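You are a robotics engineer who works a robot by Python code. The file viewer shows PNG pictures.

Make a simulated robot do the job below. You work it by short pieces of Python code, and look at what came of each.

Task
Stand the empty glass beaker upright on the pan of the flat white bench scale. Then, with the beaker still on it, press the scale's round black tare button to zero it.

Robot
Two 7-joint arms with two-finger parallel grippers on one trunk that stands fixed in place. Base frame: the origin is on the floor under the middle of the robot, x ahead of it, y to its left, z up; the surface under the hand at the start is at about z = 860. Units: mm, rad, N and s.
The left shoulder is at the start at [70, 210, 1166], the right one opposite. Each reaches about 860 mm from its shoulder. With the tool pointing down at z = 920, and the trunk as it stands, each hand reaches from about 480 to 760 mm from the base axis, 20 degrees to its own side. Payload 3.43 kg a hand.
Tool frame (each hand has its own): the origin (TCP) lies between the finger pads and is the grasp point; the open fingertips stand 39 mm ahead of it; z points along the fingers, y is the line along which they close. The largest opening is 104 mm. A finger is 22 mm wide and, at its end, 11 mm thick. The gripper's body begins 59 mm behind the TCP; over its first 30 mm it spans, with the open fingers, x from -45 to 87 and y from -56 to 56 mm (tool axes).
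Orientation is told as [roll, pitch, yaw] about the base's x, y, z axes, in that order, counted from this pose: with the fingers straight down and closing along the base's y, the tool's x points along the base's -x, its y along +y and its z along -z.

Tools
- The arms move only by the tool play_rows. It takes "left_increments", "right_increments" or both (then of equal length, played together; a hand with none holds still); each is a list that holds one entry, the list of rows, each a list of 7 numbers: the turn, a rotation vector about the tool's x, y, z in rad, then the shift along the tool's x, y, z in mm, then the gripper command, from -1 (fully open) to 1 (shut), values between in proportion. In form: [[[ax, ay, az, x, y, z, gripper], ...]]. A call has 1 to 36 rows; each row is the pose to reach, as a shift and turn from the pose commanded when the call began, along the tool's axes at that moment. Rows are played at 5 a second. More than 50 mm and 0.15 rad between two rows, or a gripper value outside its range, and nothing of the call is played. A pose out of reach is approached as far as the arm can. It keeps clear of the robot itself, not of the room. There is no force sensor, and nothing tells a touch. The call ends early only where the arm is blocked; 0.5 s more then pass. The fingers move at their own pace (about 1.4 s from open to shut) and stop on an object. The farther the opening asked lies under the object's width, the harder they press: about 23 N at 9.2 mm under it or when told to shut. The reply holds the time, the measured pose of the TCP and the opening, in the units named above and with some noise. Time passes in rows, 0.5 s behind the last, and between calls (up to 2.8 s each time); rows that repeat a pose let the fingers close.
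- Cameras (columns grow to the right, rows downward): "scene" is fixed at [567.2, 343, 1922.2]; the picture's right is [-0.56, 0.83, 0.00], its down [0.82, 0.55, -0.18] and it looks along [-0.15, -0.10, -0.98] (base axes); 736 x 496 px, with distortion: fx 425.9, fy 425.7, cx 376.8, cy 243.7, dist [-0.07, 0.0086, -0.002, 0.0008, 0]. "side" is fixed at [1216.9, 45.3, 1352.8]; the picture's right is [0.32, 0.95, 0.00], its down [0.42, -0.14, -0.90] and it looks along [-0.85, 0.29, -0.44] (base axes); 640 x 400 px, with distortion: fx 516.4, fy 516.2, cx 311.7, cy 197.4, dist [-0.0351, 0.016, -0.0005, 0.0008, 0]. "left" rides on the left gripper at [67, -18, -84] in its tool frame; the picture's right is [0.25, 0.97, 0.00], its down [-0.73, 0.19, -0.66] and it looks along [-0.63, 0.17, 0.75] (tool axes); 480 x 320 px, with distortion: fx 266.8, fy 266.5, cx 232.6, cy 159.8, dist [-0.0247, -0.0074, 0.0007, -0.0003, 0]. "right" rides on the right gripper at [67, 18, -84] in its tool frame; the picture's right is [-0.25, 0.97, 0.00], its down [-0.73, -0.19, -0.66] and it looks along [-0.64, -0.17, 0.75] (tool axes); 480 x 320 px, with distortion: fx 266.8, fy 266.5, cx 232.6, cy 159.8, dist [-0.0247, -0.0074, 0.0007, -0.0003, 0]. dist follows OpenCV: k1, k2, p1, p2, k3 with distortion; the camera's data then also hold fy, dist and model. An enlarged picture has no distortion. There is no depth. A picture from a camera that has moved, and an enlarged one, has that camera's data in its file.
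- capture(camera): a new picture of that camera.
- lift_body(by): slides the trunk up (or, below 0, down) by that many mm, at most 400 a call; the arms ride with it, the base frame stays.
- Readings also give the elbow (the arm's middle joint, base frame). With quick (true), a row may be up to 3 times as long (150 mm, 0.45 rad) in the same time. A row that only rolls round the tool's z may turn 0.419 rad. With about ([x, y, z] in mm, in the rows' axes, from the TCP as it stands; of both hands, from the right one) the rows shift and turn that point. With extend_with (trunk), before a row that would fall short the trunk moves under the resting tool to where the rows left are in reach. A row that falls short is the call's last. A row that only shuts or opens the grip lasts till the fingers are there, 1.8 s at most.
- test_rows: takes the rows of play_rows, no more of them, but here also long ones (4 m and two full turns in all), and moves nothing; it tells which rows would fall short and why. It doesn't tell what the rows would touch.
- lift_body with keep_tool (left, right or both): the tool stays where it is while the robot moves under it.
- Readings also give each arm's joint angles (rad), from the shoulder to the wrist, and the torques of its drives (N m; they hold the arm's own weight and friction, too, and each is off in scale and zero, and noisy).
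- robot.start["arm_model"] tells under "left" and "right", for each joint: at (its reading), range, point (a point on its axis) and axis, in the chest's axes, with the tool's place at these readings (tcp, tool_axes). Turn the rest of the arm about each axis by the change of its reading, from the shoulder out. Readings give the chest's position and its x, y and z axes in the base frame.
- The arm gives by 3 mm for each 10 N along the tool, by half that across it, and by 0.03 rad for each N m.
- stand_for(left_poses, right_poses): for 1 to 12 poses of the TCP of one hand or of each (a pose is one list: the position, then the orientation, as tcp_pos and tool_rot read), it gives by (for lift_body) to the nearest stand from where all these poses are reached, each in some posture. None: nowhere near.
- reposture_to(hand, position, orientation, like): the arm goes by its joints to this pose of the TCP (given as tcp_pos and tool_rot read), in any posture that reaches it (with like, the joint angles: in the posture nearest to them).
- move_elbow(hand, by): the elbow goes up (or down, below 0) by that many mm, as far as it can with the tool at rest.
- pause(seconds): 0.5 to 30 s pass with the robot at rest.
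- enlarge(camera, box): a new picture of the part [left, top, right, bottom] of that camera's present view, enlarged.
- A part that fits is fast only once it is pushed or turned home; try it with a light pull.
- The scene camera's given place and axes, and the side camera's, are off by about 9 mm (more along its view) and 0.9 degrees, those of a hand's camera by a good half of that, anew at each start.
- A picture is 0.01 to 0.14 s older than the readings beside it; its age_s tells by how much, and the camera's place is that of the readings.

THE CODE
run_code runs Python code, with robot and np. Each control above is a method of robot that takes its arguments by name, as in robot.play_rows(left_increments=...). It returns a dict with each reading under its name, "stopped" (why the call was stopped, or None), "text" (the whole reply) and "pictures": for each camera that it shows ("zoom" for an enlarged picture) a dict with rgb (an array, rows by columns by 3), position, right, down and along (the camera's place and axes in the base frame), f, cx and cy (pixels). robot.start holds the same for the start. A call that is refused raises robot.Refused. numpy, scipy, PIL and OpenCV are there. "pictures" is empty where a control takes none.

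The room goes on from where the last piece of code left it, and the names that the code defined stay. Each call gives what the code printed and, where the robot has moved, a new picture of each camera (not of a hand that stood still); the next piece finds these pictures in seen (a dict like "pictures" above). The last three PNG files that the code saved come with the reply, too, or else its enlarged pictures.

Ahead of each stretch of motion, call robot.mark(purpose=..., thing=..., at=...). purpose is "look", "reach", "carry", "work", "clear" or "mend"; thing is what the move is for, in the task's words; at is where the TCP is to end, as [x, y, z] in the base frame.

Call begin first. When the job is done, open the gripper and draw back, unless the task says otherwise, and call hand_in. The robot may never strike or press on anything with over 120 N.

Request:
begin()

```text
The code runs in /workdir/runs/start0.
time_s: 0.0
left_tcp_pos: [348.1, 491.9, 1145.3]
left_tool_rot: [-0.004, -0.001, 0.0]
left_grip_width: 104.0
left_joint angles: [-0.01, 2.386, -0.016, 1.813, -1.29, 0.775, 1.927]
left_joint torques: [8.68, 13.51, 3.93, -4.08, 0.08, 0.26, -0.1]
left_elbow: [102.6, 453.0, 1423.5]
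right_tcp_pos: [440.7, 63.1, 1171.4]
right_tool_rot: [0.0, 0.001, 0.001]
right_grip_width: 104.1
right_joint angles: [2.381, -0.082, -1.77, 1.401, -1.461, 0.836, 3.019]
right_joint torques: [16.08, 4.14, 5.06, -4.32, 0.22, 0.16, -0.01]
right_elbow: [318.0, -148.4, 1416.3]
trunk travel left (down, up): [-661.0, 279.0]
chest position: [3.8, 2.8, 1165.1]
chest axes: [[1.0, 0.0004, -0.003], [-0.0004, 1.0, -0.0023], [0.003, 0.0023, 1.0]]
at 0 s; pictures: scene, right, left, side
```

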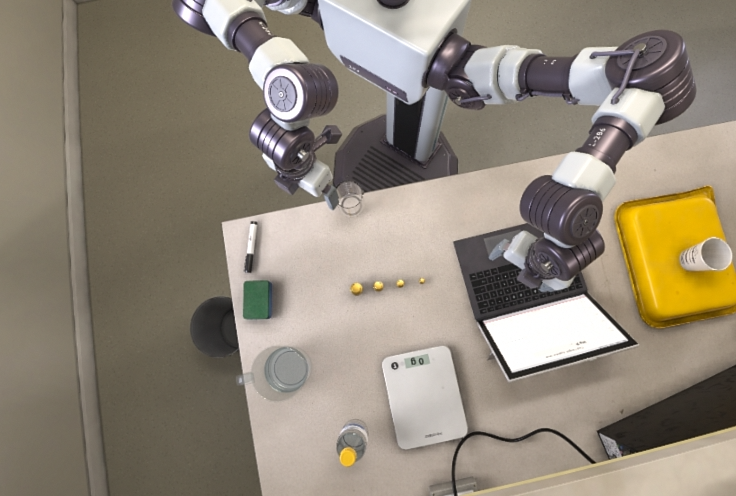

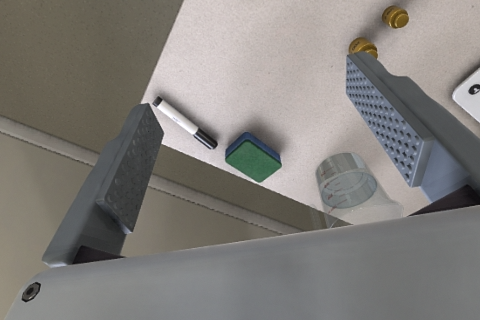

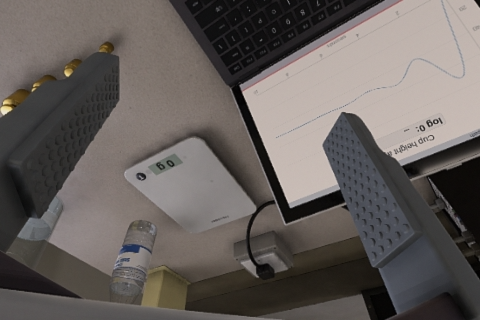

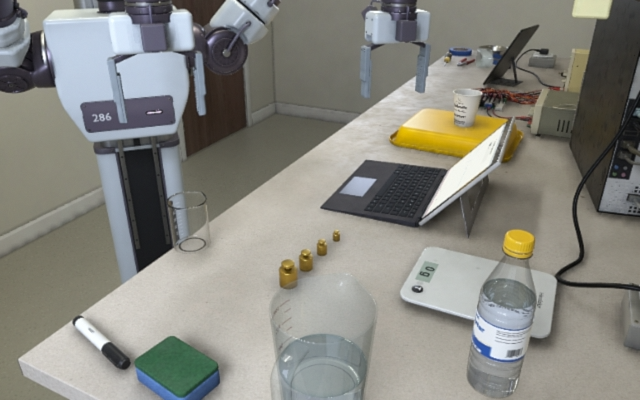

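```python
import numpy as np, cv2
from PIL import Image
S=robot.start
print(S.keys())
for k,v in S['pictures'].items():
    print(k,{a:(b if a!='rgb' else b.shape) for a,b in v.items()})
print(S['arm_model'])
Z={}
Z['sb']=robot.enlarge(camera='scene',box=[310,165,390,235])['pictures']['zoom']
Z['ss']=robot.enlarge(camera='scene',box=[360,335,490,460])['pictures']['zoom']
Z['db']=robot.enlarge(camera='side',box=[140,175,240,270])['pictures']['zoom']
for k,v in Z.items():
    print(k,{a:(b if a!='rgb' else b.shape) for a,b in v.items()})
```

```text
dict_keys(['stopped', 'text', 'time_s', 'left_tcp_pos', 'left_tool_rot', 'left_grip_width', 'left_joint angles', 'left_joint torques', 'left_elbow', 'right_tcp_pos', 'right_tool_rot', 'right_grip_width', 'right_joint angles', 'right_joint torques', 'right_elbow', 'trunk travel left (down, up)', 'chest position', 'chest axes', 'pictures', 'arm_model'])
scene {'position': array([ 567.2,  343. , 1922.2]), 'right': array([-0.5562,  0.831 ,  0.    ]), 'down': array([ 0.818 ,  0.5475, -0.1763]), 'along': array([-0.1465, -0.0981, -0.9843]), 'f': 425.9, 'cx': 376.8, 'cy': 243.7, 'fy': 425.7, 'dist': array([-0.07  ,  0.0086, -0.002 ,  0.0008,  0.    ]), 'model': 'radial', 'age_s': 0.084, 'rgb': (496, 736, 3)}
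right {'position': array([ 373.1,   77.4, 1254.7]), 'right': array([ 0.2517,  0.9678, -0.0016]), 'down': array([ 0.7304, -0.1889,  0.6563]), 'along': array([ 0.6349, -0.1663, -0.7545]), 'f': 266.8, 'cx': 232.6, 'cy': 159.8, 'fy': 266.5, 'dist': array([-0.0247, -0.0074,  0.0007, -0.0003,  0.    ]), 'model': 'radial', 'age_s': 0.077, 'rgb': (320, 480, 3)}
left {'position': array([ 282.6,  474.2, 1228.8]), 'right': array([-0.2532,  0.9674, -0.0036]), 'down': array([0.7301, 0.1936, 0.6553]), 'along': array([ 0.6347,  0.1632, -0.7553]), 'f': 266.8, 'cx': 232.6, 'cy': 159.8, 'fy': 266.5, 'dist': array([-0.0247, -0.0074,  0.0007, -0.0003,  0.    ]), 'model': 'radial', 'age_s': 0.099, 'rgb': (320, 480, 3)}
side {'position': array([1216.9,   45.3, 1352.8]), 'right': array([0.3186, 0.9479, 0.    ]), 'down': array([ 0.418 , -0.1405, -0.8975]), 'along': array([-0.8508,  0.2859, -0.4409]), 'f': 516.4, 'cx': 311.7, 'cy': 197.4, 'fy': 516.2, 'dist': array([-0.0351,  0.016 , -0.0005,  0.0008,  0.    ]), 'model': 'radial', 'age_s': 0.071, 'rgb': (400, 640, 3)}
{'left': {'at': [-0.01134, 2.38587, -0.01588, 1.81287, -1.2898, 0.77545, 1.92772], 'range': [[-1.15192, 2.96706], [-0.40143, 2.56563], [-2.56563, 2.56563], [0.03491, 2.51327], [-1.46608, 1.46608], [-2.00713, 2.00713], [-3.00197, 3.00197]], 'point': [[66.6, 136.2, 0.7], [66.6, 206.9, 0.9], [67.2, 279.8, 78.6], [99.0, 450.2, 259.3], [322.7, 436.4, 237.4], [341.5, 486.2, 183.6], [341.7, 486.4, 128.6]], 'axis': [[0.0, -1.0, -0.0023], [1.0, 0.0, -0.0083], [-0.0061, -0.6842, -0.7292], [-0.0217, 0.7292, -0.684], [-0.2456, -0.6671, -0.7034], [-0.9371, 0.349, -0.0037], [-0.0051, -0.003, 1.0]], 'slides': [False, False, False, False, False, False, False], 'tcp': [342.5, 486.8, -15.9], 'tool_axes': [[-1.0, -0.0004, -0.0051], [-0.0005, 1.0, 0.003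], [0.0051, 0.003, -1.0]]}, 'right': {'at': [2.37993, -0.08255, -1.77029, 1.40185, -1.46049, 0.83636, 3.01925], 'range': [[-1.15192, 2.96706], [-0.40143, 2.56563], [-2.56563, 2.56563], [0.03491, 2.51327], [-1.46608, 1.46608], [-2.00713, 2.00713], [-3.00197, 3.00197]], 'point': [[66.6, -141.5, 0.1], [66.6, -212.1, 0.0], [139.6, -203.5, 77.0], [312.7, -153.8, 251.0], [377.9, 61.6, 258.4], [434.0, 55.0, 207.9], [434.3, 55.3, 152.9]], 'axis': [[0.0, -1.0, -0.0023], [0.7257, 0.0016, -0.688], [0.6857, 0.0809, 0.7234], [-0.7226, 0.1959, 0.6629], [0.6611, -0.0847, 0.7455], [0.1214, 0.9926, 0.0051], [0.0055, 0.0045, -1.0]], 'slides': [False, False, False, False, False, False, False], 'tcp': [435.0, 55.9, 8.4], 'tool_axes': [[-1.0, -0.0006, -0.0055], [-0.0006, 1.0, 0.0045], [0.0055, 0.0045, -1.0]]}}
sb {'position': array([ 567.2,  343. , 1922.2]), 'right': array([-0.5562,  0.831 ,  0.    ]), 'down': array([ 0.818 ,  0.5475, -0.1763]), 'along': array([-0.1465, -0.0981, -0.9843]), 'f': 3022.9, 'cx': 559.2, 'cy': 560.6, 'age_s': 0.084, 'rgb': (499, 736, 3)}
ss {'position': array([ 567.2,  343. , 1922.2]), 'right': array([-0.5562,  0.831 ,  0.    ]), 'down': array([ 0.818 ,  0.5475, -0.1763]), 'along': array([-0.1465, -0.0981, -0.9843]), 'f': 1629.7, 'cx': 179.1, 'cy': -351.1, 'age_s': 0.084, 'rgb': (499, 736, 3)}
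db {'position': array([1216.9,   45.3, 1352.8]), 'right': array([0.3186, 0.9479, 0.    ]), 'down': array([ 0.418 , -0.1405, -0.8975]), 'along': array([-0.8508,  0.2859, -0.4409]), 'f': 2144.8, 'cx': 827.5, 'cy': 93.4, 'age_s': 0.071, 'rgb': (397, 640, 3)}
at 0 s; pictures: 002_zoom.png, 003_zoom.png, 004_zoom.png
```

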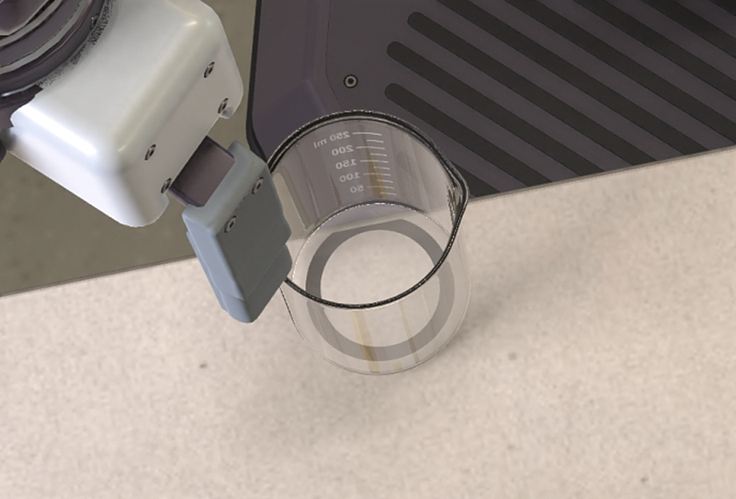

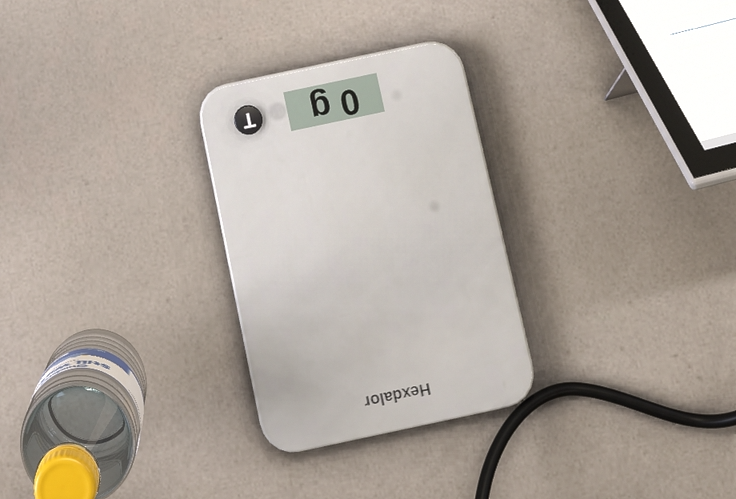

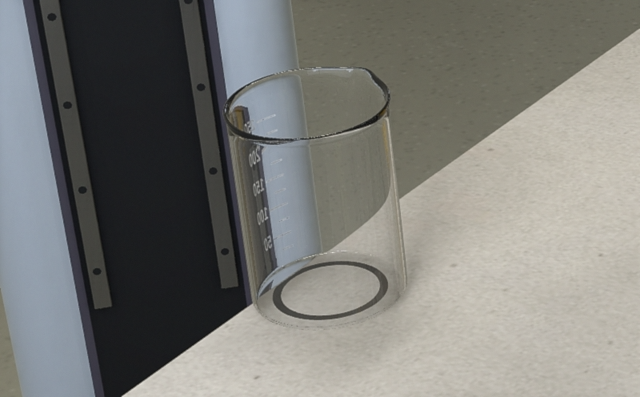

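```python
Z['ds']=robot.enlarge(camera='side',box=[385,230,575,350])['pictures']['zoom']
Z['ls']=robot.enlarge(camera='left',box=[110,125,270,245])['pictures']['zoom']
Z['dv']=robot.enlarge(camera='side',box=[255,210,365,300])['pictures']['zoom']
for k,v in Z.items():
    print(k,{a:(b if a!='rgb' else b.shape) for a,b in v.items() if a in('f','cx','cy','rgb')})
def ray(c,u,v):
    if c.get('dist') is not None:
        K=np.array([[c['f'],0,c['cx']],[0,c.get('fy',c['f']),c['cy']],[0,0,1]])
        x,y=cv2.undistortPoints(np.array([[[u,v]]],float),K,np.array(c['dist']))[0,0]
    else:
        x=(u-c['cx'])/c['f'];y=(v-c['cy'])/c['f']
    d=x*c['right']+y*c['down']+c['along']
    return np.array(c['position']),d/np.linalg.norm(d)
def onz(c,u,v,z):
    o,d=ray(c,u,v);return o+d*(z-o[2])/d[2]
def tri(*rs):
    A=np.zeros((3,3));b=np.zeros(3)
    for o,d in rs:
        M=np.eye(3)-np.outer(d,d);A+=M;b+=M@o
    p=np.linalg.solve(A,b)
    return p.round(1),[round(float(np.linalg.norm(np.cross(p-o,d))),1) for o,d in rs]
def proj(c,p):
    q=np.array(p,float)-c['position']
    q=np.array([q@c['right'],q@c['down'],q@c['along']])
    if c.get('dist') is not None:
        K=np.array([[c['f'],0,c['cx']],[0,c.get('fy',c['f']),c['cy']],[0,0,1]])
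        return cv2.projectPoints(q[None],np.zeros(3),np.zeros(3),K,np.array(c['dist']))[0][0,0]
    return np.array([c['cx']+c['f']*q[0]/q[2],c['cy']+c['f']*q[1]/q[2]])
print('base',tri(ray(Z['sb'],380,291),ray(Z['db'],330,290)))
print('rim',tri(ray(Z['sb'],363,209),ray(Z['db'],307,104)))
```

```text
sb {'f': 3022.9, 'cx': 559.2, 'cy': 560.6, 'rgb': (499, 736, 3)}
ss {'f': 1629.7, 'cx': 179.1, 'cy': -351.1, 'rgb': (499, 736, 3)}
db {'f': 2144.8, 'cx': 827.5, 'cy': 93.4, 'rgb': (397, 640, 3)}
ds {'f': 1685.8, 'cx': -233.7, 'cy': -106.8, 'rgb': (397, 640, 3)}
ls {'f': 705.0, 'cx': 353.6, 'cy': 92.8, 'rgb': (320, 480, 3)}
dv {'f': 2269.5, 'cx': 327.6, 'cy': -55.5, 'rgb': (397, 640, 3)}
base (array([355.6, 110.1, 839.7]), [13.6, 13.6])
rim (array([353.4, 108.9, 933.3]), [12.6, 12.6])
at 0 s; pictures: 005_zoom.png, 006_zoom.png, 007_zoom.png
```

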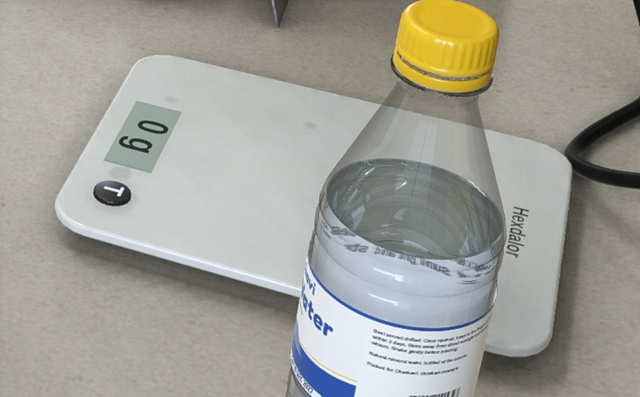

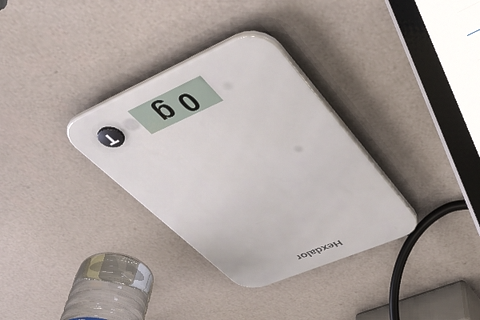

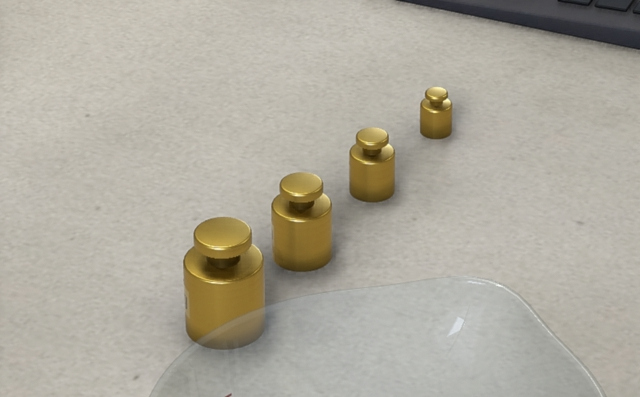

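```python
Z['sv']=robot.enlarge(camera='scene',box=[340,255,440,320])['pictures']['zoom']
Z['rv']=robot.enlarge(camera='right',box=[320,0,480,130])['pictures']['zoom']
Z['lv']=robot.enlarge(camera='left',box=[0,20,150,130])['pictures']['zoom']
```

```text
at 0 s; pictures: 008_zoom.png, 009_zoom.png, 010_zoom.png
```

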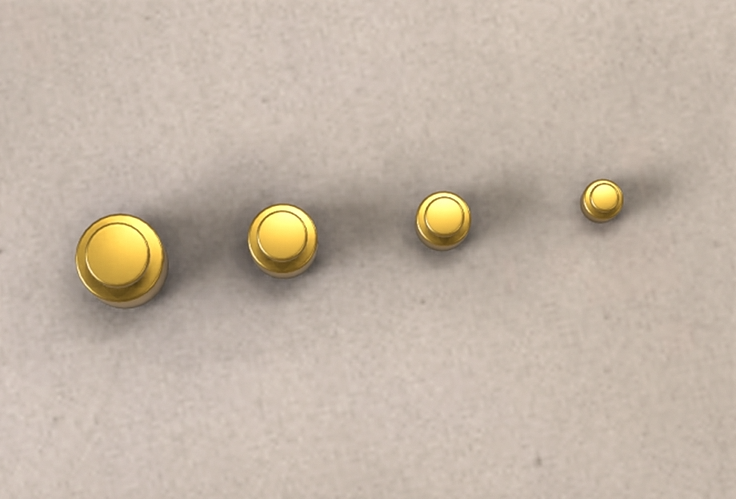

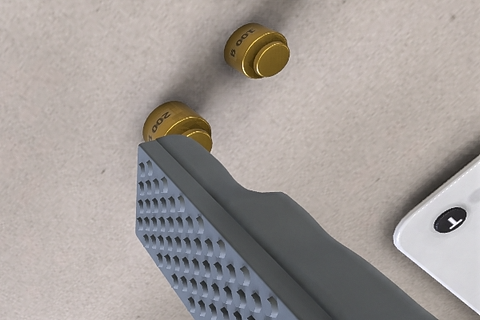

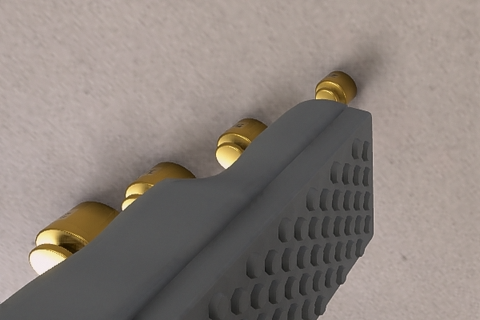

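```python
Z['dr']=robot.enlarge(camera='side',box=[90,30,230,140])['pictures']['zoom']
Z['dl']=robot.enlarge(camera='side',box=[340,20,460,110])['pictures']['zoom']
Z['sr']=robot.enlarge(camera='scene',box=[250,120,370,220])['pictures']['zoom']
```

```text
at 0 s; pictures: 011_zoom.png, 012_zoom.png, 013_zoom.png
```

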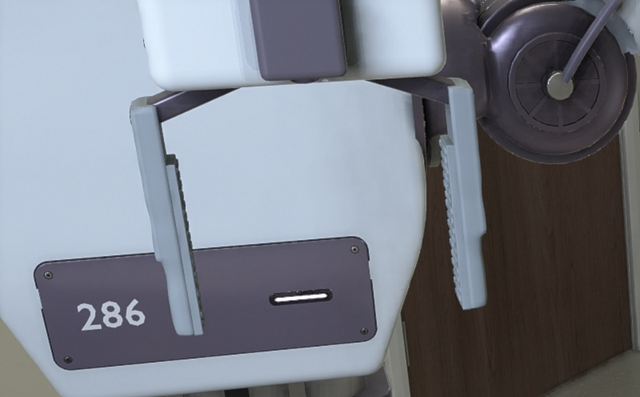

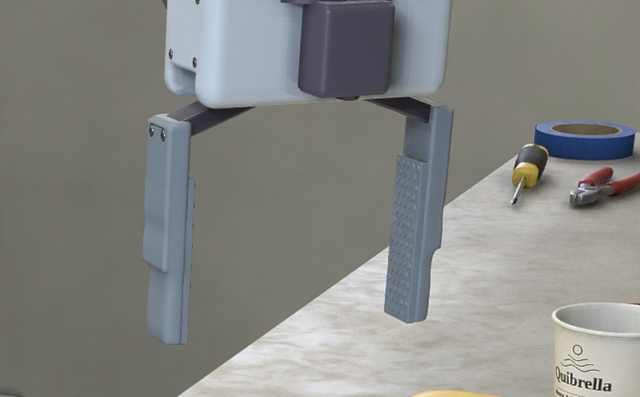

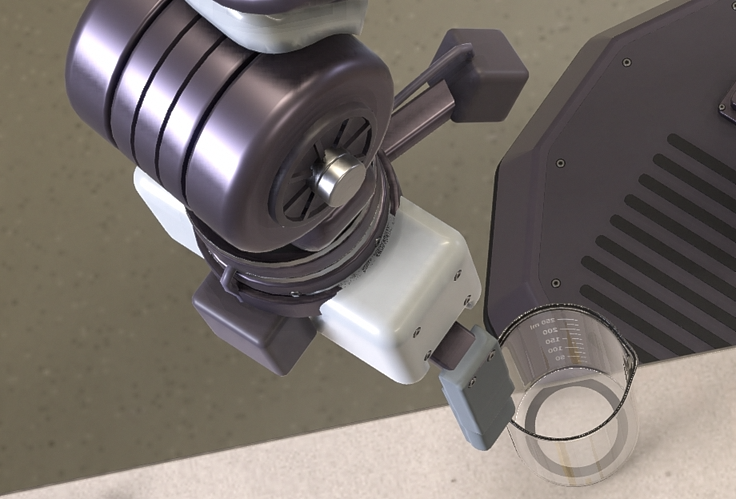

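```python
Z['sm']=robot.enlarge(camera='scene',box=[200,210,320,330])['pictures']['zoom']
Z['dm']=robot.enlarge(camera='side',box=[10,290,230,400])['pictures']['zoom']
Z['rm']=robot.enlarge(camera='right',box=[140,80,300,195])['pictures']['zoom']
```

```text
at 0 s; pictures: 014_zoom.png, 015_zoom.png, 016_zoom.png
```

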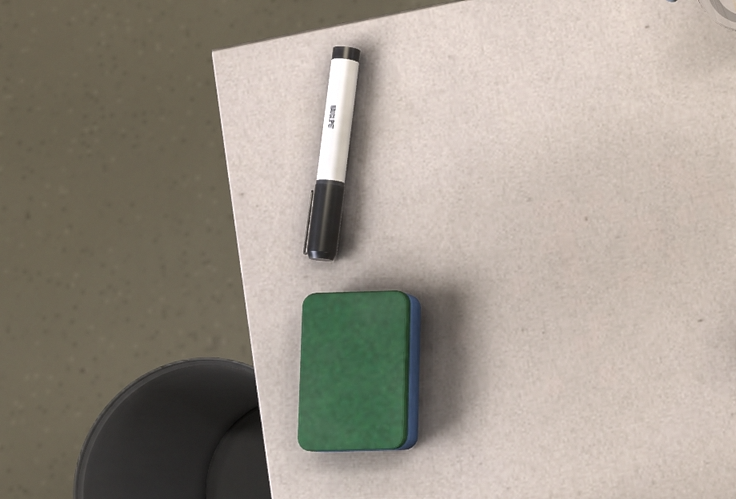

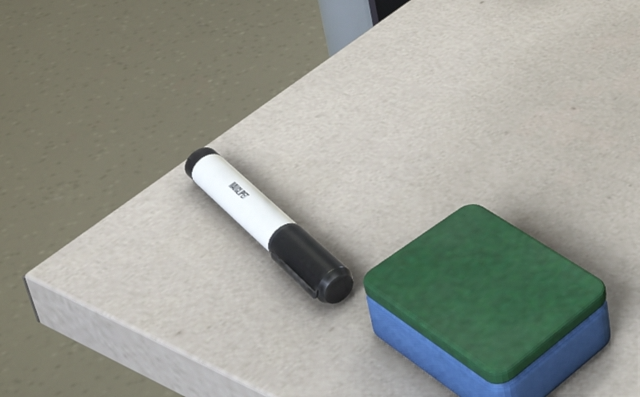

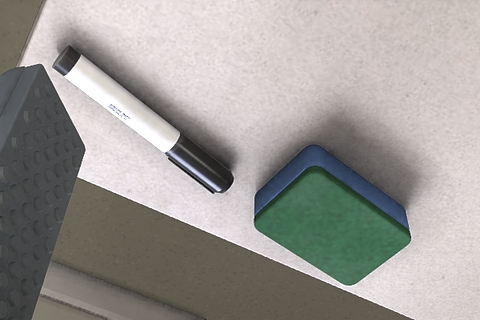

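```python
from scipy.spatial.transform import Rotation as Rot
from scipy.optimize import least_squares
R0=np.diag([-1.,1,-1])
def Rtool(rpy): return Rot.from_euler('xyz',rpy).as_matrix()@R0
def camof(k): return {'s':'scene','d':'side','l':'left','r':'right'}[k[0]]
obs={
'btn':[('ss',249,120),('ds',112,192),('ls',111,137),('rv',450,220)],
'd1':[('ss',284,92),('ds',104,160),('ls',128,111)],
'd2':[('ss',376,73),('ds',135,100),('ls',200,76)],
'd3':[('ss',384,111),('ds',182,111),('ls',222,101)],
'd4':[('ss',291,130),('ds',152,172),('ls',152,134)],
'spot':[('ss',434,207),('ds',310,126),('ls',301,150)],
'hex':[('ss',398,394),('ds',519,232),('ls',319,250)],
'w1':[('sv',117,254),('dv',223,231)],
'w2':[('sv',282,235),('dv',301,182),('rv',272,59)],
'w3':[('sv',444,215),('dv',372,135),('lv',229,156)],
'w4':[('sv',603,195),('dv',436,92)],
'corner':[('sm',212,52),('dm',25,276)],
'spg':[('sm',354,370),('dm',486,288),('rm',333,229)],
'mtxt':[('sm',332,117),('dm',239,190),('rm',120,112)],
'bb':[('sb',380,291),('db',330,290)],
'br':[('sb',363,209),('db',307,104)],
}
Rr=Rtool(S['right_tool_rot']);Pr=np.array(S['right_tcp_pos']);Rl=Rtool(S['left_tool_rot']);Pl=np.array(S['left_tcp_pos'])
known=[(Pr+Rr@[-10,-52,39],'dr',202,334),(Pr+Rr@[-10,52,39],'dr',463,309),
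(Pl+Rl@[-10,-52,39],'dl',187,343),(Pl+Rl@[-10,52,39],'dl',409,322),(Pl+Rl@[10,52,39],'dl',385,313)]
for p,k,u,v in known: print(k,proj(Z[k],p).round(1),u,v)
cams=['scene','side','left','right']
def adj(c,x):
    c=dict(c);R=Rot.from_rotvec(x[3:6]).as_matrix()
    c['position']=c['position']+x[:3]
    for a in('right','down','along'):c[a]=R@c[a]
    return c
names=list(obs)
p0=np.array([tri(*[ray(Z[k],u,v) for k,u,v in obs[n]])[0] for n in names])
def res(x):
    r=[];C={c:x[6*i:6*i+6] for i,c in enumerate(cams)};P=x[24:].reshape(-1,3)
    for c in cams:
        s=1 if c in('scene','side') else .55
        r+=list(C[c][:3]/(5.5*s))+list(C[c][3:]/(0.009*s))
    for n,p in zip(names,P):
        for k,u,v in obs[n]:
            c=adj(Z[k],C[camof(k)])
            r+=list((proj(c,p)-[u,v])/c['f']*np.linalg.norm(p-c['position'])/(0.7 if n not in('spg','mtxt','br','hex') else 1.5))
    for p,k,u,v in known:
        c=adj(Z[k],C[camof(k)])
        r+=list((proj(c,p)-[u,v])/c['f']*np.linalg.norm(p-c['position'])/1.5)
    ix=lambda n:P[names.index(n)]
    r+=list((ix('bb')-ix('br'))[:2]/1.)
    r.append((ix('bb')[2]-ix('corner')[2]-1)/1.5)
    for n in('d2','d3','d4','spot','hex'): r.append((ix(n)[2]-ix('d1')[2])/.5)
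    return np.array(r)
sol=least_squares(res,np.r_[np.zeros(24),p0.ravel()],x_scale=np.r_[np.tile([1,1,1,.001,.001,.001],4),np.ones(p0.size)])
print(sol.cost,len(sol.fun)-len(sol.x))
CC={c:sol.x[6*i:6*i+6] for i,c in enumerate(cams)}
for c in cams:print(c,CC[c].round(4))
cov=np.linalg.inv(sol.jac.T@sol.jac);sd=np.sqrt(np.diag(cov))[24:].reshape(-1,3)
PT=dict(zip(names,sol.x[24:].reshape(-1,3)))
for n,s in zip(names,sd):print(n,PT[n].round(1),s.round(1))
```

```text
dr [176.6 308.9] 202 334
dr [438.8 285.3] 463 309
dl [170.1 320.9] 187 343
dl [389.2 302.2] 409 322
dl [367.1 291.5] 385 313
32.0099349943571 58
scene [ 5.73640e+00 -1.02855e+01  9.00960e+00 -2.53000e-02 -3.40000e-03
 -5.50000e-03]
side [-3.3125e+00 -5.6774e+00  7.4770e+00 -8.0000e-04  2.4000e-03  2.0000e-03]
left [ 3.18990e+00  1.01220e+00 -1.02084e+01  5.00000e-04  6.10000e-03
  1.30000e-03]
right [-2.4424e+00 -7.6070e-01  6.8896e+00  3.2000e-03 -2.8000e-03  3.6000e-03]
btn [643.8 402.  881.9] [1.9 1.5 1.7]
d1 [617.8 411.7 881.3] [1.9 1.5 1.7]
d2 [576.3 453.  881.4] [1.9 1.5 1.7]
d3 [593.2 469.5 881.6] [1.9 1.6 1.7]
d4 [634.6 428.1 881.4] [1.9 1.6 1.7]
spot [624.1 525.7 881.1] [1.9 1.8 1.7]
hex [728.4 563.9 881.3] [2.  2.1 1.8]
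w1 [541.6 223.1 904.4] [2.1 1.2 1.7]
w2 [505.9 264.5 895.9] [2.  1.2 1.6]
w3 [469.8 305.4 888.5] [2.1 1.2 1.6]
w4 [434.8 346.7 882.1] [2.2 1.3 1.8]
corner [ 592.7 -172.1  862.1] [2.7 1.7 2.1]
spg [700.5  32.4 890.6] [2.3 1.5 2.2]
mtxt [584.2 -75.4 879.8] [2.5 1.6 2.3]
bb [368.1  88.8 863.4] [2.6 1.1 2. ]
br [367.4  88.8 955.9] [2.7 1.3 2.2]
at 0 s; pictures: none, as the robot has not moved
```

```python
def A(k,c=None):
    if c is None: return adj(Z[k],CC[camof(k)])
    return adj(c,CC[k])
sc=A('scene',S['pictures']['scene']);sd_=A('side',S['pictures']['side']);lc=A('left',S['pictures']['left'])
cs=[onz(A('ss'),u,v,881.3) for u,v in[(197,91),(454,36),(539,400),(266,458)]]
print('scale corners',np.round(cs),'centre',np.mean(cs,0).round())
print('btn dia',np.linalg.norm(onz(A('ss'),234,120,882)-onz(A('ss'),263,120,882)))
for u,v in[(262,205),(467,205),(363,111),(363,307),(466,188)]: print('rim',onz(A('sb'),u,v,956).round(1))
for u,v in[(291,291),(470,291),(380,375),(380,203)]: print('base',onz(A('sb'),u,v,866).round(1))
print('body dia side',np.linalg.norm(PT['bb']-A('db')['position'])*(403-243)/2144.8)
print('lap top near',tri(ray(sc,509,381),ray(sd_,421,225)))
print('lap screen top near',tri(ray(sc,509,381),ray(sd_,500,165)))
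print('lap screen top far',tri(ray(sc,638,344),ray(sd_,514,118)))
print('lap hinge near',tri(ray(sc,478,320),ray(sd_,420,226)))
print('lap front near',tri(ray(sc,453,241),ray(sd_,321,208)))
print('lap front far',tri(ray(sc,560,218),ray(sd_,365,160)))
print('bottle cap',tri(ray(sc,347,457),ray(sd_,519,236)))
print('jug',tri(ray(sc,279,374),ray(sd_,323,305)), onz(sc,288,368,865).round())
print('cup',tri(ray(sc,715,253),ray(sd_,467,92)))
print('table edge',onz(sc,222,222,862).round(),onz(sc,735,121,862).round(),onz(sc,262,495,862).round())
AM=S['arm_model']
ch=np.array(S['chest position']);CA=np.array(S['chest axes']).T
def fk(side,q,dz=0,full=False):
    m=AM[side];R=np.eye(3);t=np.zeros(3);pts=[];axs=[]
    for i in range(7):
        a=np.array(m['axis'][i]);a=a/np.linalg.norm(a);p=np.array(m['point'][i])
        pts.append(R@p+t);axs.append(R@a)
        Ri=Rot.from_rotvec(a*(q[i]-m['at'][i])).as_matrix()
        t=R@(p-Ri@p)+t;R=R@Ri
    P=CA@(R@np.array(m['tcp'])+t)+ch+[0,0,dz];Rt=CA@R@np.array(m['tool_axes']).T
    if full:return P,Rt,np.array([CA@p+ch+[0,0,dz] for p in pts]),np.array([CA@a for a in axs])
    return P,Rt
print(fk('left',S['left_joint angles'],full=True))
print(fk('right',S['right_joint angles'],full=True))
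```

```text
scale corners [[647. 366. 881.]
 [530. 482. 881.]
 [684. 636. 881.]
 [802. 518. 881.]] centre [666. 500. 881.]
btn dia 17.989285487823675
rim [383.4  60.3 956. ]
rim [345.6 118.2 956. ]
rim [337.3  70.2 956. ]
rim [394.1 108.8 956. ]
rim [340.9 114.6 956. ]
base [387.   62.6 866. ]
base [351.2 117.5 866. ]
base [395.4 107.7 866. ]
base [341.5  71.2 866. ]
body dia side 73.24556905046508
lap top near (array([497.3, 571.7, 902.4]), [74.3, 74.3])
lap screen top near (array([ 531.9,  609.5, 1018. ]), [1.6, 1.6])
lap screen top far (array([ 318.9,  803.4, 1020.3]), [2.4, 2.4])
lap hinge near (array([441.5, 517.2, 865.7]), [2.9, 2.9])
lap front near (array([305.5, 360.4, 865.1]), [2.0, 2.0])
lap front far (array([102.6, 555.1, 870.7]), [2.8, 2.8])
bottle cap (array([ 824.5,  407.3, 1075.7]), [0.2, 0.2])
jug (array([ 786. ,  197.2, 1006.2]), [2.3, 2.3]) [795. 189. 865.]
cup (array([  38.1,  872.2, 1003.6]), [2.8, 2.8])
table edge [ 591. -173.  862.] [-423.  846.  862.] [1075.  307.  862.]
(array([ 346.02371307,  489.80332948, 1147.41340607]), array([[-1.00001225e+00, -3.10222321e-04,  3.28484494e-03],
       [-2.28142654e-04,  1.00000645e+00,  1.30196006e-03],
       [-3.28484934e-03,  1.30226402e-03, -1.00001841e+00]]), array([[  70.34762   ,  139.02825   , 1165.28694   ],
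       [  70.3198899 ,  209.72870998, 1165.32433012],
       [  71.02003694,  282.79753833, 1242.86540534],
       [ 103.05261372,  453.6049418 , 1423.14097213],
       [ 326.71845438,  439.84621652, 1400.85996701],
       [ 345.38586147,  489.54214326, 1346.9170491 ],
       [ 345.48600897,  489.64870767, 1291.91612323]]), array([[ 3.93098960e-04, -1.00000264e+00,  0.00000000e+00],
       [ 9.99954903e-01,  3.80900970e-04, -9.95967702e-03],
       [-7.04019792e-03, -6.85819076e-01, -7.27744213e-01],
       [-2.32433094e-02,  7.27684535e-01, -6.85525759e-01],
       [-2.46615848e-01, -6.68687365e-01, -7.01462276e-01],
       [-9.37309818e-01,  3.48493593e-01, -2.59422580e-03],
       [-3.28478744e-03, -1.30193727e-03,  1.00000090e+00]]))
(array([ 439.05823754,   58.79199796, 1172.76059808]), array([[-1.00001177e+00, -1.25145923e-04,  4.02927997e-03],
       [-1.44592772e-04,  1.00000843e+00,  3.02761017e-03],
       [-4.02790543e-03,  3.02917065e-03, -1.00001969e+00]]), array([[  70.4569    , -138.67313   , 1165.32565   ],
       [  70.48477325, -209.27336003, 1165.38803016],
       [ 143.6334978 , -200.52544222, 1242.23104806],
       [ 317.06270996, -150.48925963, 1415.80887726],
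       [ 382.34869176,   64.89759426, 1422.85781943],
       [ 438.35163234,   58.18569404, 1372.26438728],
       [ 438.57078044,   58.40471445, 1317.26323056]]), array([[ 3.93098960e-04, -1.00000264e+00,  0.00000000e+00],
       [ 7.24378128e-01,  3.08176294e-04, -6.89410556e-01],
       [ 6.87084573e-01,  8.22881399e-02,  7.21911913e-01],
       [-7.21363916e-01,  1.96864610e-01,  6.63992883e-01],
       [ 6.62407090e-01, -8.41090664e-02,  7.44415729e-01],
       [ 1.22119676e-01,  9.92512959e-01,  3.46144861e-03],
       [ 4.02917824e-03,  3.02753373e-03, -9.99994445e-01]]))
at 0 s; pictures: none, as the robot has not moved
```

```python
RG=np.array(AM['left']['range'])
def Rg(tilt,az,flip=0):
    # fingers lean by tilt toward azimuth az, closing line level
    R=Rot.from_euler('z',np.radians(az)).as_matrix()@Rot.from_euler('y',-np.radians(tilt)).as_matrix()@R0
    return R@Rot.from_euler('z',np.radians(flip)).as_matrix()
def ik(side,P,R,q0,dz=0,w=0.02):
    def f(q):
        p,r=fk(side,q,dz)
        mid=(q-RG.mean(1))/(RG[:,1]-RG[:,0])*2
        return np.r_[(p-P)/10,Rot.from_matrix(r@R.T).as_rotvec()*30,w*(q-q0),w*mid**5*2]
    s=least_squares(f,np.clip(q0,RG[:,0]+1e-3,RG[:,1]-1e-3),bounds=(RG[:,0],RG[:,1]),max_nfev=60)
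    return s.x,np.linalg.norm(s.fun[:3])*10,np.linalg.norm(s.fun[3:6])/30
def rpy(R): return Rot.from_matrix(R@R0.T).as_euler('xyz')
def rows_to(P0,R0_,poses):
    return [list(Rot.from_matrix(R0_.T@R).as_rotvec())+list(R0_.T@(np.array(P)-P0))+[g] for P,R,g in poses]
B=np.array([367.5,89,0]);PL=np.array([674,508,0])
for tilt in(15,25,35):
  for az in(-90,-60,-45,-20,0):
    Rgr=Rg(tilt,az);Rp=Rg(tilt,20)
    poses=[(B+[0,0,1030]-Rgr[:,2]*[1,1,0]*60,Rgr,-1),(B+[0,0,922],Rgr,-1),(B+[0,0,1020],Rgr,-1),((B+PL)/2+[30,-30,1030],Rg(tilt,(az+20)/2),-1),(PL+[0,0,1000],Rp,-1),(PL+[0,0,941],Rp,-1)]
    r=robot.test_rows(left_increments=[rows_to(Pl,Rl,poses)])
    print(tilt,az,r['text'][:400])
```

```text
15 -90 left hand would fall short: row 2, 5, 6 (row 2: joint 1, 2 at its end (1 is at the shoulder); short by 25.0 mm and 0.0 rad; another posture of the arm reaches the last pose; with extend_with the robot looks for a place from which the rows are in reach)
15 -60 left hand would fall short: row 2, 3, 5, 6 (row 2: joint 1, 2, 4 at its end (1 is at the shoulder); short by 62.0 mm and 0.0 rad; another posture of the arm reaches the last pose; with extend_with the robot looks for a place from which the rows are in reach)
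15 -45 left hand would fall short: row 1, 2, 3, 5, 6 (row 1: joint 2, 4 at its end (1 is at the shoulder); short by 93.0 mm and 0.175 rad; another posture of the arm reaches the last pose; with extend_with the robot looks for a place from which the rows are in reach)
15 -20 left hand would fall short: row 1, 2, 3, 4, 5, 6 (row 1: joint 2, 4 at its end (1 is at the shoulder); short by 150.0 mm and 0.157 rad; another posture of the arm reaches the last pose; with extend_with the robot looks for a place from which the rows are in reach)
15 0 left hand would fall short: row 1, 2, 3, 4, 5, 6 (row 1: joint 2, 4, 7 at its end (1 is at the shoulder); short by 186.0 mm and 0.122 rad; another posture of the arm reaches the last pose; with extend_with the robot looks for a place from which the rows are in reach)
25 -90 every row is in reach
25 -60 left hand would fall short: row 1, 2, 3 (row 1: joint 4 at its end (1 is at the shoulder); short by 129.0 mm and 0.367 rad; another posture of the arm reaches the last pose; with extend_with the robot looks for a place from which the rows are in reach)
25 -45 left hand would fall short: row 1, 2, 3, 4 (row 1: joint 4 at its end (1 is at the shoulder); short by 162.0 mm and 0.367 rad; another posture of the arm reaches the last pose; with extend_with the robot looks for a place from which the rows are in reach)
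25 -20 left hand would fall short: row 1, 2, 3, 4 (row 1: joint 2, 4 at its end (1 is at the shoulder); short by 191.0 mm and 0.262 rad; another posture of the arm reaches the last pose; with extend_with the robot looks for a place from which the rows are in reach)
25 0 left hand would fall short: row 1, 2, 3, 4 (row 1: joint 2, 4 at its end (1 is at the shoulder); short by 206.0 mm and 0.209 rad; another posture of the arm reaches the last pose; with extend_with the robot looks for a place from which the rows are in reach)
35 -90 every row is in reach
35 -60 left hand would fall short: row 1, 2, 3, 4 (row 1: joint 2, 4 at its end (1 is at the shoulder); short by 147.0 mm and 0.454 rad; another posture of the arm reaches the last pose; with extend_with the robot looks for a place from which the rows are in reach)
35 -45 left hand would fall short: row 1, 2, 3, 4 (row 1: joint 4 at its end (1 is at the shoulder); short by 180.0 mm and 0.454 rad; another posture of the arm reaches the last pose; with extend_with the robot looks for a place from which the rows are in reach)
35 -20 left hand would fall short: row 1, 2, 3, 4 (row 1: joint 2, 4 at its end (1 is at the shoulder); short by 212.0 mm and 0.367 rad; another posture of the arm reaches the last pose; with extend_with the robot looks for a place from which the rows are in reach)
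35 0 left hand would fall short: row 1, 2, 3, 4 (row 1: joint 2, 4 at its end (1 is at the shoulder); short by 231.0 mm and 0.349 rad; another posture of the arm reaches the last pose; with extend_with the robot looks for a place from which the rows are in reach)
at 0 s; pictures: scene, side
```

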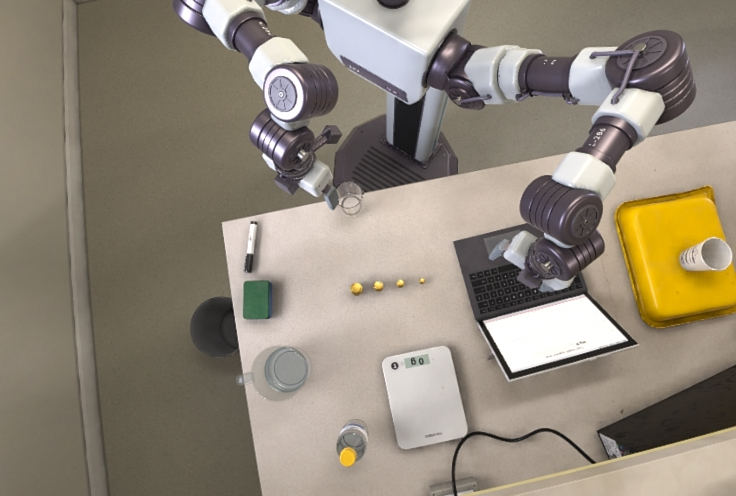

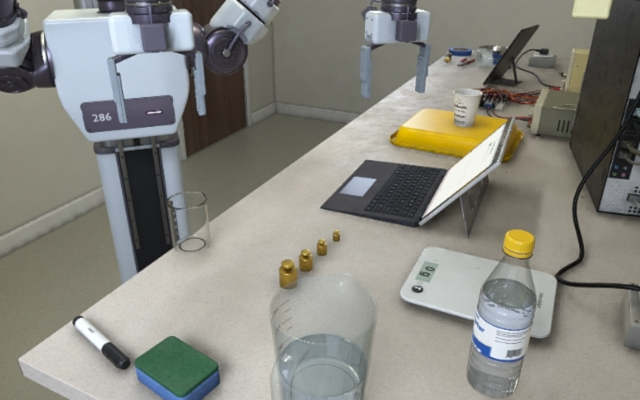

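```python
from scipy.spatial.transform import Slerp
np.set_printoptions(suppress=True,linewidth=200)
def interp(P0,R0_,poses,ds=40,da=.12):
    out=[];p,r=np.array(P0,float),R0_
    for P,R,g in poses:
        n=int(max(1,np.ceil(np.linalg.norm(P-p)/ds),np.ceil(Rot.from_matrix(r.T@R).magnitude()/da)))
        sl=Slerp([0,1],Rot.from_matrix([r,R]))
        for i in range(1,n+1): out.append((p+(P-p)*i/n,sl(i/n).as_matrix(),g))
        p,r=np.array(P,float),R
    return out
def sim(path,q,show=3,side='left',dz=0):
    q=np.array(q)
    for i,(P,R,g) in enumerate(path):
        q,e,a=ik(side,P,R,q,dz)
        if i%show==0 or i==len(path)-1:
            _,_,pts,_=fk(side,q,dz,True)
            print(i,P.round(),q.round(2),'err',round(e,1),round(a,3),'elb',pts[3].round(),'w5',pts[4].round(),'w6',pts[5].round())
    return q
for tilt,az in((30,-90),(35,-90),(30,-100)):
    print(tilt,az)
    Rgr=Rg(tilt,az);Rp=Rg(tilt,20)
    poses=[(B+[0,0,922]-Rgr[:,2]*130,Rgr,-1),(B+[0,0,922],Rgr,-1),(B+[0,0,1000],Rgr,-1),(PL+[0,0,1000],Rp,-1),(PL+[0,0,941],Rp,-1)]
    sim(interp(Pl,Rl,poses),S['left_joint angles'])
```

```text
30 -90
0 [ 349.  468. 1137.] [ 0.02  2.38 -0.02  1.89 -1.2   0.77  1.94] err 0.0 0.0 elb [  96.  456. 1421.] w5 [ 318.  430. 1392.] w6 [ 344.  475. 1337.]
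3 [ 354.  395. 1114.] [ 0.05  2.26  0.12  2.11 -1.1   0.72  1.92] err 0.0 0.0 elb [  89.  481. 1395.] w5 [ 296.  397. 1369.] w6 [ 336.  424. 1310.]
6 [ 358.  323. 1090.] [-0.05  2.15  0.31  2.27 -0.99  0.65  1.88] err 0.0 0.0 elb [ 109.  501. 1367.] w5 [ 289.  369. 1341.] w6 [ 336.  375. 1281.]
9 [ 362.  251. 1066.] [-0.3   2.12  0.55  2.36 -0.86  0.55  1.78] err 0.0 0.0 elb [ 152.  505. 1347.] w5 [ 301.  340. 1310.] w6 [ 345.  325. 1250.]
12 [ 366.  178. 1042.] [-0.58  2.2   0.73  2.39 -0.68  0.44  1.61] err 0.0 0.0 elb [ 212.  486. 1341.] w5 [ 327.  303. 1279.] w6 [ 361.  273. 1218.]
15 [368. 122. 978.] [-0.86  2.36  0.77  2.4  -0.52  0.18  1.55] err 0.0 0.0 elb [ 287.  445. 1322.] w5 [ 354.  258. 1216.] w6 [ 368.  221. 1151.]
18 [368.  89. 961.] [-0.98  2.45  0.84  2.4  -0.51  0.08  1.61] err 0.0 0.0 elb [ 321.  418. 1311.] w5 [ 362.  227. 1199.] w6 [ 368.  189. 1134.]
21 [ 406.  141. 1000.] [-0.8   2.31  0.78  2.35 -0.57  0.18  1.72] err 0.0 0.0 elb [ 269.  458. 1327.] w5 [ 360.  273. 1236.] w6 [ 382.  238. 1173.]
24 [ 463.  220. 1000.] [-0.71  2.21  0.61  2.21 -0.6   0.16  1.81] err 0.0 0.0 elb [ 236.  484. 1321.] w5 [ 375.  329. 1236.] w6 [ 407.  302. 1173.]
27 [ 521.  298. 1000.] [-0.69  2.18  0.53  2.03 -0.63  0.13  1.95] err 0.0 0.0 elb [ 228.  492. 1316.] w5 [ 400.  372. 1236.] w6 [ 439.  356. 1173.]
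30 [ 578.  377. 1000.] [-0.75  2.21  0.52  1.78 -0.66  0.12  2.13] err 0.0 0.0 elb [ 243.  485. 1312.] w5 [ 439.  405. 1235.] w6 [ 482.  402. 1173.]
33 [ 636.  456. 1000.] [-0.9   2.3   0.55  1.44 -0.71  0.16  2.3 ] err 0.0 0.0 elb [ 281.  463. 1301.] w5 [ 493.  431. 1233.] w6 [ 537.  445. 1173.]
36 [674. 508. 970.] [-1.09  2.41  0.55  1.12 -0.68  0.23  2.44] err 0.0 0.0 elb [ 325.  436. 1270.] w5 [ 539.  447. 1201.] w6 [ 580.  474. 1143.]
37 [674. 508. 941.] [-1.14  2.41  0.51  1.13 -0.6   0.21  2.48] err 0.0 0.0 elb [ 331.  435. 1257.] w5 [ 539.  449. 1172.] w6 [ 580.  474. 1114.]
35 -90
0 [ 349.  468. 1137.] [ 0.02  2.37 -0.02  1.89 -1.2   0.77  1.94] err 0.0 0.0 elb [  95.  458. 1420.] w5 [ 317.  432. 1391.] w6 [ 343.  476. 1336.]
3 [ 354.  398. 1112.] [ 0.07  2.24  0.09  2.11 -1.09  0.71  1.91] err 0.0 0.0 elb [  84.  486. 1391.] w5 [ 292.  405. 1366.] w6 [ 333.  431. 1308.]
6 [ 358.  328. 1087.] [-0.    2.12  0.24  2.26 -0.97  0.64  1.85] err 0.0 0.0 elb [ 100.  508. 1357.] w5 [ 285.  383. 1335.] w6 [ 333.  388. 1276.]
9 [ 362.  257. 1062.] [-0.24  2.07  0.45  2.35 -0.82  0.55  1.73] err 0.0 0.0 elb [ 139.  516. 1334.] w5 [ 297.  360. 1300.] w6 [ 342.  344. 1241.]
12 [ 366.  187. 1037.] [-0.53  2.14  0.61  2.38 -0.6   0.45  1.53] err 0.0 0.0 elb [ 196.  500. 1329.] w5 [ 325.  328. 1263.] w6 [ 360.  295. 1204.]
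15 [368. 126. 975.] [-0.84  2.31  0.65  2.39 -0.4   0.19  1.46] err 0.0 0.0 elb [ 276.  459. 1316.] w5 [ 353.  282. 1200.] w6 [ 368.  241. 1139.]
18 [368.  89. 961.] [-0.96  2.42  0.75  2.39 -0.38  0.08  1.53] err 0.0 0.0 elb [ 312.  430. 1308.] w5 [ 362.  247. 1186.] w6 [ 368.  203. 1124.]
21 [ 406.  141. 1000.] [-0.78  2.27  0.68  2.35 -0.46  0.16  1.66] err 0.0 0.0 elb [ 258.  469. 1323.] w5 [ 356.  292. 1224.] w6 [ 379.  253. 1163.]
24 [ 463.  220. 1000.] [-0.67  2.17  0.53  2.23 -0.49  0.13  1.77] err 0.0 0.0 elb [ 223.  494. 1315.] w5 [ 366.  346. 1224.] w6 [ 399.  314. 1163.]
27 [ 521.  298. 1000.] [-0.65  2.14  0.46  2.06 -0.53  0.08  1.92] err 0.0 0.0 elb [ 215.  502. 1310.] w5 [ 387.  385. 1224.] w6 [ 427.  364. 1163.]
30 [ 578.  377. 1000.] [-0.72  2.17  0.46  1.84 -0.57  0.04  2.12] err 0.0 0.0 elb [ 230.  495. 1308.] w5 [ 424.  414. 1224.] w6 [ 467.  405. 1163.]
33 [ 636.  456. 1000.] [-0.87  2.26  0.52  1.53 -0.63  0.05  2.32] err 0.0 0.0 elb [ 268.  474. 1299.] w5 [ 477.  435. 1224.] w6 [ 522.  443. 1163.]
36 [674. 508. 970.] [-1.06  2.36  0.53  1.23 -0.62  0.09  2.47] err 0.0 0.0 elb [ 312.  449. 1272.] w5 [ 523.  449. 1193.] w6 [ 566.  469. 1134.]
37 [674. 508. 941.] [-1.11  2.37  0.49  1.23 -0.54  0.07  2.51] err 0.0 0.0 elb [ 320.  446. 1260.] w5 [ 524.  450. 1164.] w6 [ 566.  469. 1104.]
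30 -100
0 [ 350.  471. 1138.] [ 0.01  2.38 -0.02  1.88 -1.2   0.78  1.92] err 0.0 0.0 elb [  99.  455. 1422.] w5 [ 321.  432. 1393.] w6 [ 345.  477. 1338.]
3 [ 356.  407. 1118.] [ 0.03  2.28  0.1   2.06 -1.12  0.74  1.87] err 0.0 0.0 elb [  93.  477. 1401.] w5 [ 304.  403. 1373.] w6 [ 342.  434. 1315.]
6 [ 362.  344. 1097.] [-0.05  2.19  0.27  2.19 -1.03  0.7   1.8 ] err 0.0 0.0 elb [ 109.  495. 1376.] w5 [ 300.  379. 1349.] w6 [ 346.  392. 1290.]
9 [ 367.  280. 1076.] [-0.25  2.13  0.49  2.27 -0.93  0.64  1.69] err 0.0 0.0 elb [ 145.  503. 1353.] w5 [ 311.  354. 1323.] w6 [ 356.  349. 1263.]
12 [ 373.  217. 1055.] [-0.51  2.16  0.7   2.3  -0.8   0.58  1.54] err 0.0 0.0 elb [ 194.  494. 1340.] w5 [ 333.  323. 1296.] w6 [ 374.  303. 1235.]
15 [ 379.  153. 1035.] [-0.73  2.28  0.81  2.28 -0.64  0.53  1.34] err 0.0 0.0 elb [ 251.  465. 1337.] w5 [ 364.  283. 1268.] w6 [ 396.  251. 1207.]
18 [370. 105. 950.] [-0.99  2.44  0.79  2.32 -0.5   0.21  1.37] err 0.0 0.0 elb [ 319.  423. 1305.] w5 [ 379.  240. 1189.] w6 [ 388.  203. 1123.]
21 [ 368.   89. 1000.] [-0.91  2.43  0.93  2.34 -0.57  0.31  1.5 ] err 0.0 0.0 elb [ 307.  422. 1326.] w5 [ 368.  225. 1236.] w6 [ 385.  187. 1173.]
24 [ 419.  159. 1000.] [-0.79  2.29  0.73  2.27 -0.57  0.28  1.58] err 0.0 0.0 elb [ 263.  464. 1325.] w5 [ 374.  289. 1236.] w6 [ 401.  257. 1173.]
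27 [ 470.  229. 1000.] [-0.71  2.21  0.59  2.15 -0.58  0.24  1.7 ] err 0.0 0.0 elb [ 235.  485. 1320.] w5 [ 385.  340. 1235.] w6 [ 420.  315. 1173.]
30 [ 521.  298. 1000.] [-0.69  2.18  0.52  2.   -0.61  0.19  1.86] err 0.0 0.0 elb [ 227.  492. 1316.] w5 [ 404.  378. 1235.] w6 [ 444.  363. 1173.]
33 [ 572.  368. 1000.] [-0.74  2.21  0.5   1.8  -0.64  0.16  2.04] err 0.0 0.0 elb [ 239.  487. 1312.] w5 [ 435.  407. 1235.] w6 [ 478.  402. 1173.]
36 [ 623.  438. 1000.] [-0.85  2.28  0.53  1.53 -0.68  0.16  2.24] err 0.0 0.0 elb [ 270.  470. 1304.] w5 [ 479.  429. 1234.] w6 [ 523.  438. 1173.]
39 [ 674.  508. 1000.] [-1.04  2.41  0.58  1.11 -0.75  0.25  2.4 ] err 0.0 0.0 elb [ 320.  436. 1282.] w5 [ 539.  445. 1229.] w6 [ 580.  474. 1173.]
41 [674. 508. 941.] [-1.14  2.41  0.51  1.13 -0.6   0.21  2.48] err 0.0 0.0 elb [ 331.  435. 1257.] w5 [ 539.  449. 1172.] w6 [ 580.  474. 1114.]
at 0 s; pictures: none, as the robot has not moved
```

```python
cur={'P':Pl.copy(),'R':Rl.copy()}
def ease(n,a=.25):
    t=(np.arange(n)+.5)/n
    v=np.minimum(1,np.minimum(t,1-t)/a)**.7
    return np.cumsum(v)/v.sum()
def bez(ctrl,m=400):
    from math import comb
    c=np.array(ctrl,float);k=len(c)-1;t=np.linspace(0,1,m)[:,None]
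    return sum(comb(k,i)*t**i*(1-t)**(k-i)*c[i] for i in range(k+1))
def along(curve,s):
    L=np.r_[0,np.cumsum(np.linalg.norm(np.diff(curve,axis=0),axis=1))];L/=L[-1]
    return np.array([np.interp(s,L,curve[:,i]) for i in range(3)]).T
def check(path):
    p,r=cur['P'],cur['R'];m=[0,0]
    for P,R,g in path:
        m=[max(m[0],np.linalg.norm(P-p)),max(m[1],Rot.from_matrix(r.T@R).magnitude())];p,r=P,R
    t=robot.test_rows(left_increments=[rows_to(cur['P'],cur['R'],path)])['text']
    print('rows',len(path),'max step',np.round(m,3),t)
    return 'every row is in reach' in t and m[0]<50 and m[1]<.15
def play(path):
    r=robot.play_rows(left_increments=[rows_to(cur['P'],cur['R'],path)])
    cur['P'],cur['R']=np.array(path[-1][0],float),path[-1][1]
    print(r['text']);print('stopped',r['stopped'],'aim',cur['P'].round(1),rpy(cur['R']).round(3))
    return r
TILT=35
Rgr=Rg(TILT,-90);G=np.array([367.5,89,927.]);pre=G-Rgr[:,2]*105
s=ease(17)
pts=along(bez([Pl,Pl+[10,-130,-15],pre-Rgr[:,2]*70,pre]),s)
sl=Slerp([0,1],Rot.from_matrix([Rl,Rgr]))
path=[(p,sl(min(1,x)).as_matrix(),-1) for p,x in zip(pts,s)]
if check(path):
    robot.mark(purpose='reach',thing='empty glass beaker',at=list(map(float,G)))
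    r=play(path)
```

```text
rows 17 max step [27.644  0.123] every row is in reach
time_s: 4.5
left_tcp_pos: [369.0, 148.0, 1012.2]
left_tool_rot: [0.0, -0.612, -1.57]
left_grip_width: 104.0
left_joint angles: [-0.641, 2.283, 0.548, 2.396, -0.391, 0.326, 1.47]
left_joint torques: [13.25, 5.57, 4.72, -1.44, 1.37, 0.28, -0.06]
left_elbow: [236.9, 466.3, 1346.8]
right_tcp_pos: [441.0, 62.6, 1171.3]
right_tool_rot: [-0.002, 0.003, 0.001]
right_grip_width: 104.1
right_joint angles: [2.381, -0.086, -1.772, 1.4, -1.463, 0.838, 3.018]
right_joint torques: [15.92, 3.92, 5.29, -4.24, 0.2, 0.26, 0.02]
right_elbow: [318.0, -148.4, 1416.3]
left joints allow a turn about the tool's z of: [4.363, -1.571]
trunk travel left (down, up): [-661.0, 279.0]
chest position: [4.0, 1.9, 1166.3]
chest axes: [[1.0, 0.0, -0.0034], [0.0, 1.0, -0.0017], [0.0034, 0.0017, 1.0]]
stopped None aim [ 367.5  149.2 1013. ] [ 0.    -0.611 -1.571]
at 4 s; pictures: scene, left, side
```

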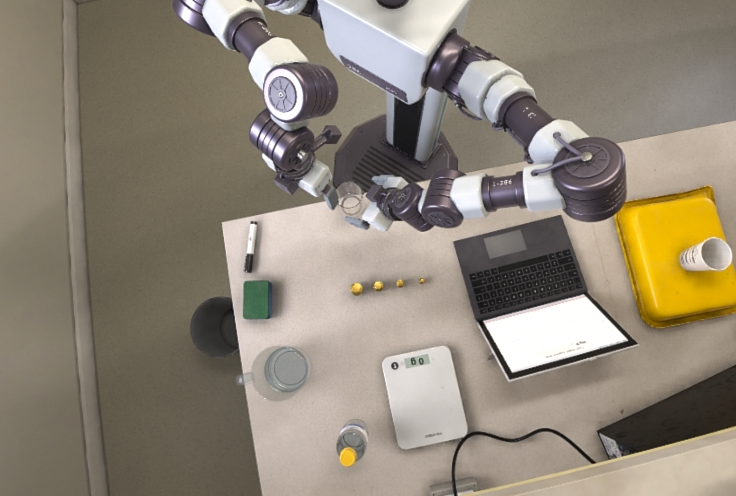

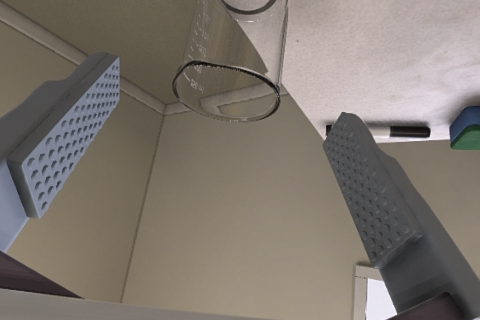

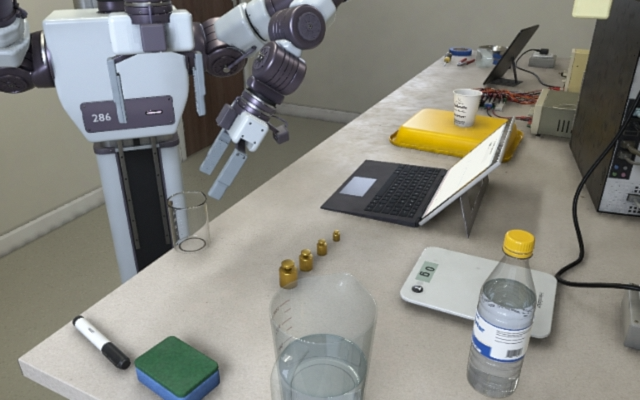

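```python
def circle(c,rad,z,n=24): return [np.array([c[0]+rad*np.cos(a),c[1]+rad*np.sin(a),z]) for a in np.linspace(0,2*np.pi,n,endpoint=False)]
def overlay(c,pts,name,k=2,col=(255,0,0)):
    im=cv2.resize(np.ascontiguousarray(c['rgb']),None,fx=k,fy=k,interpolation=cv2.INTER_CUBIC)
    for p in pts:
        u,v=(proj(c,p)+.5)*k-.5
        if abs(u)<5000 and abs(v)<5000: cv2.circle(im,(int(round(u)),int(round(v))),2,col,-1)
    Image.fromarray(im).save(name)
P1=np.array(r['left_tcp_pos']);R1=Rtool(r['left_tool_rot'])
tips=[P1+R1@[x,y,z] for x in(-11,11) for y in(-52,52) for z in(39,0,-38)]
bk=circle(G,35,956)+circle(G,34,863)
Z['lb']=robot.enlarge(camera='left',box=[90,0,370,170])['pictures']['zoom']
Z['db2']=robot.enlarge(camera='side',box=[140,110,330,260])['pictures']['zoom']
Z['sb2']=robot.enlarge(camera='scene',box=[320,160,430,240])['pictures']['zoom']
overlay(Z['lb'],bk+tips,'o1.png')
overlay(A('db2'),bk+tips,'o2.png')
overlay(A('sb2'),bk+tips,'o3.png',k=1)
```

```text
at 4 s; pictures: o1.png, o2.png, o3.png
```

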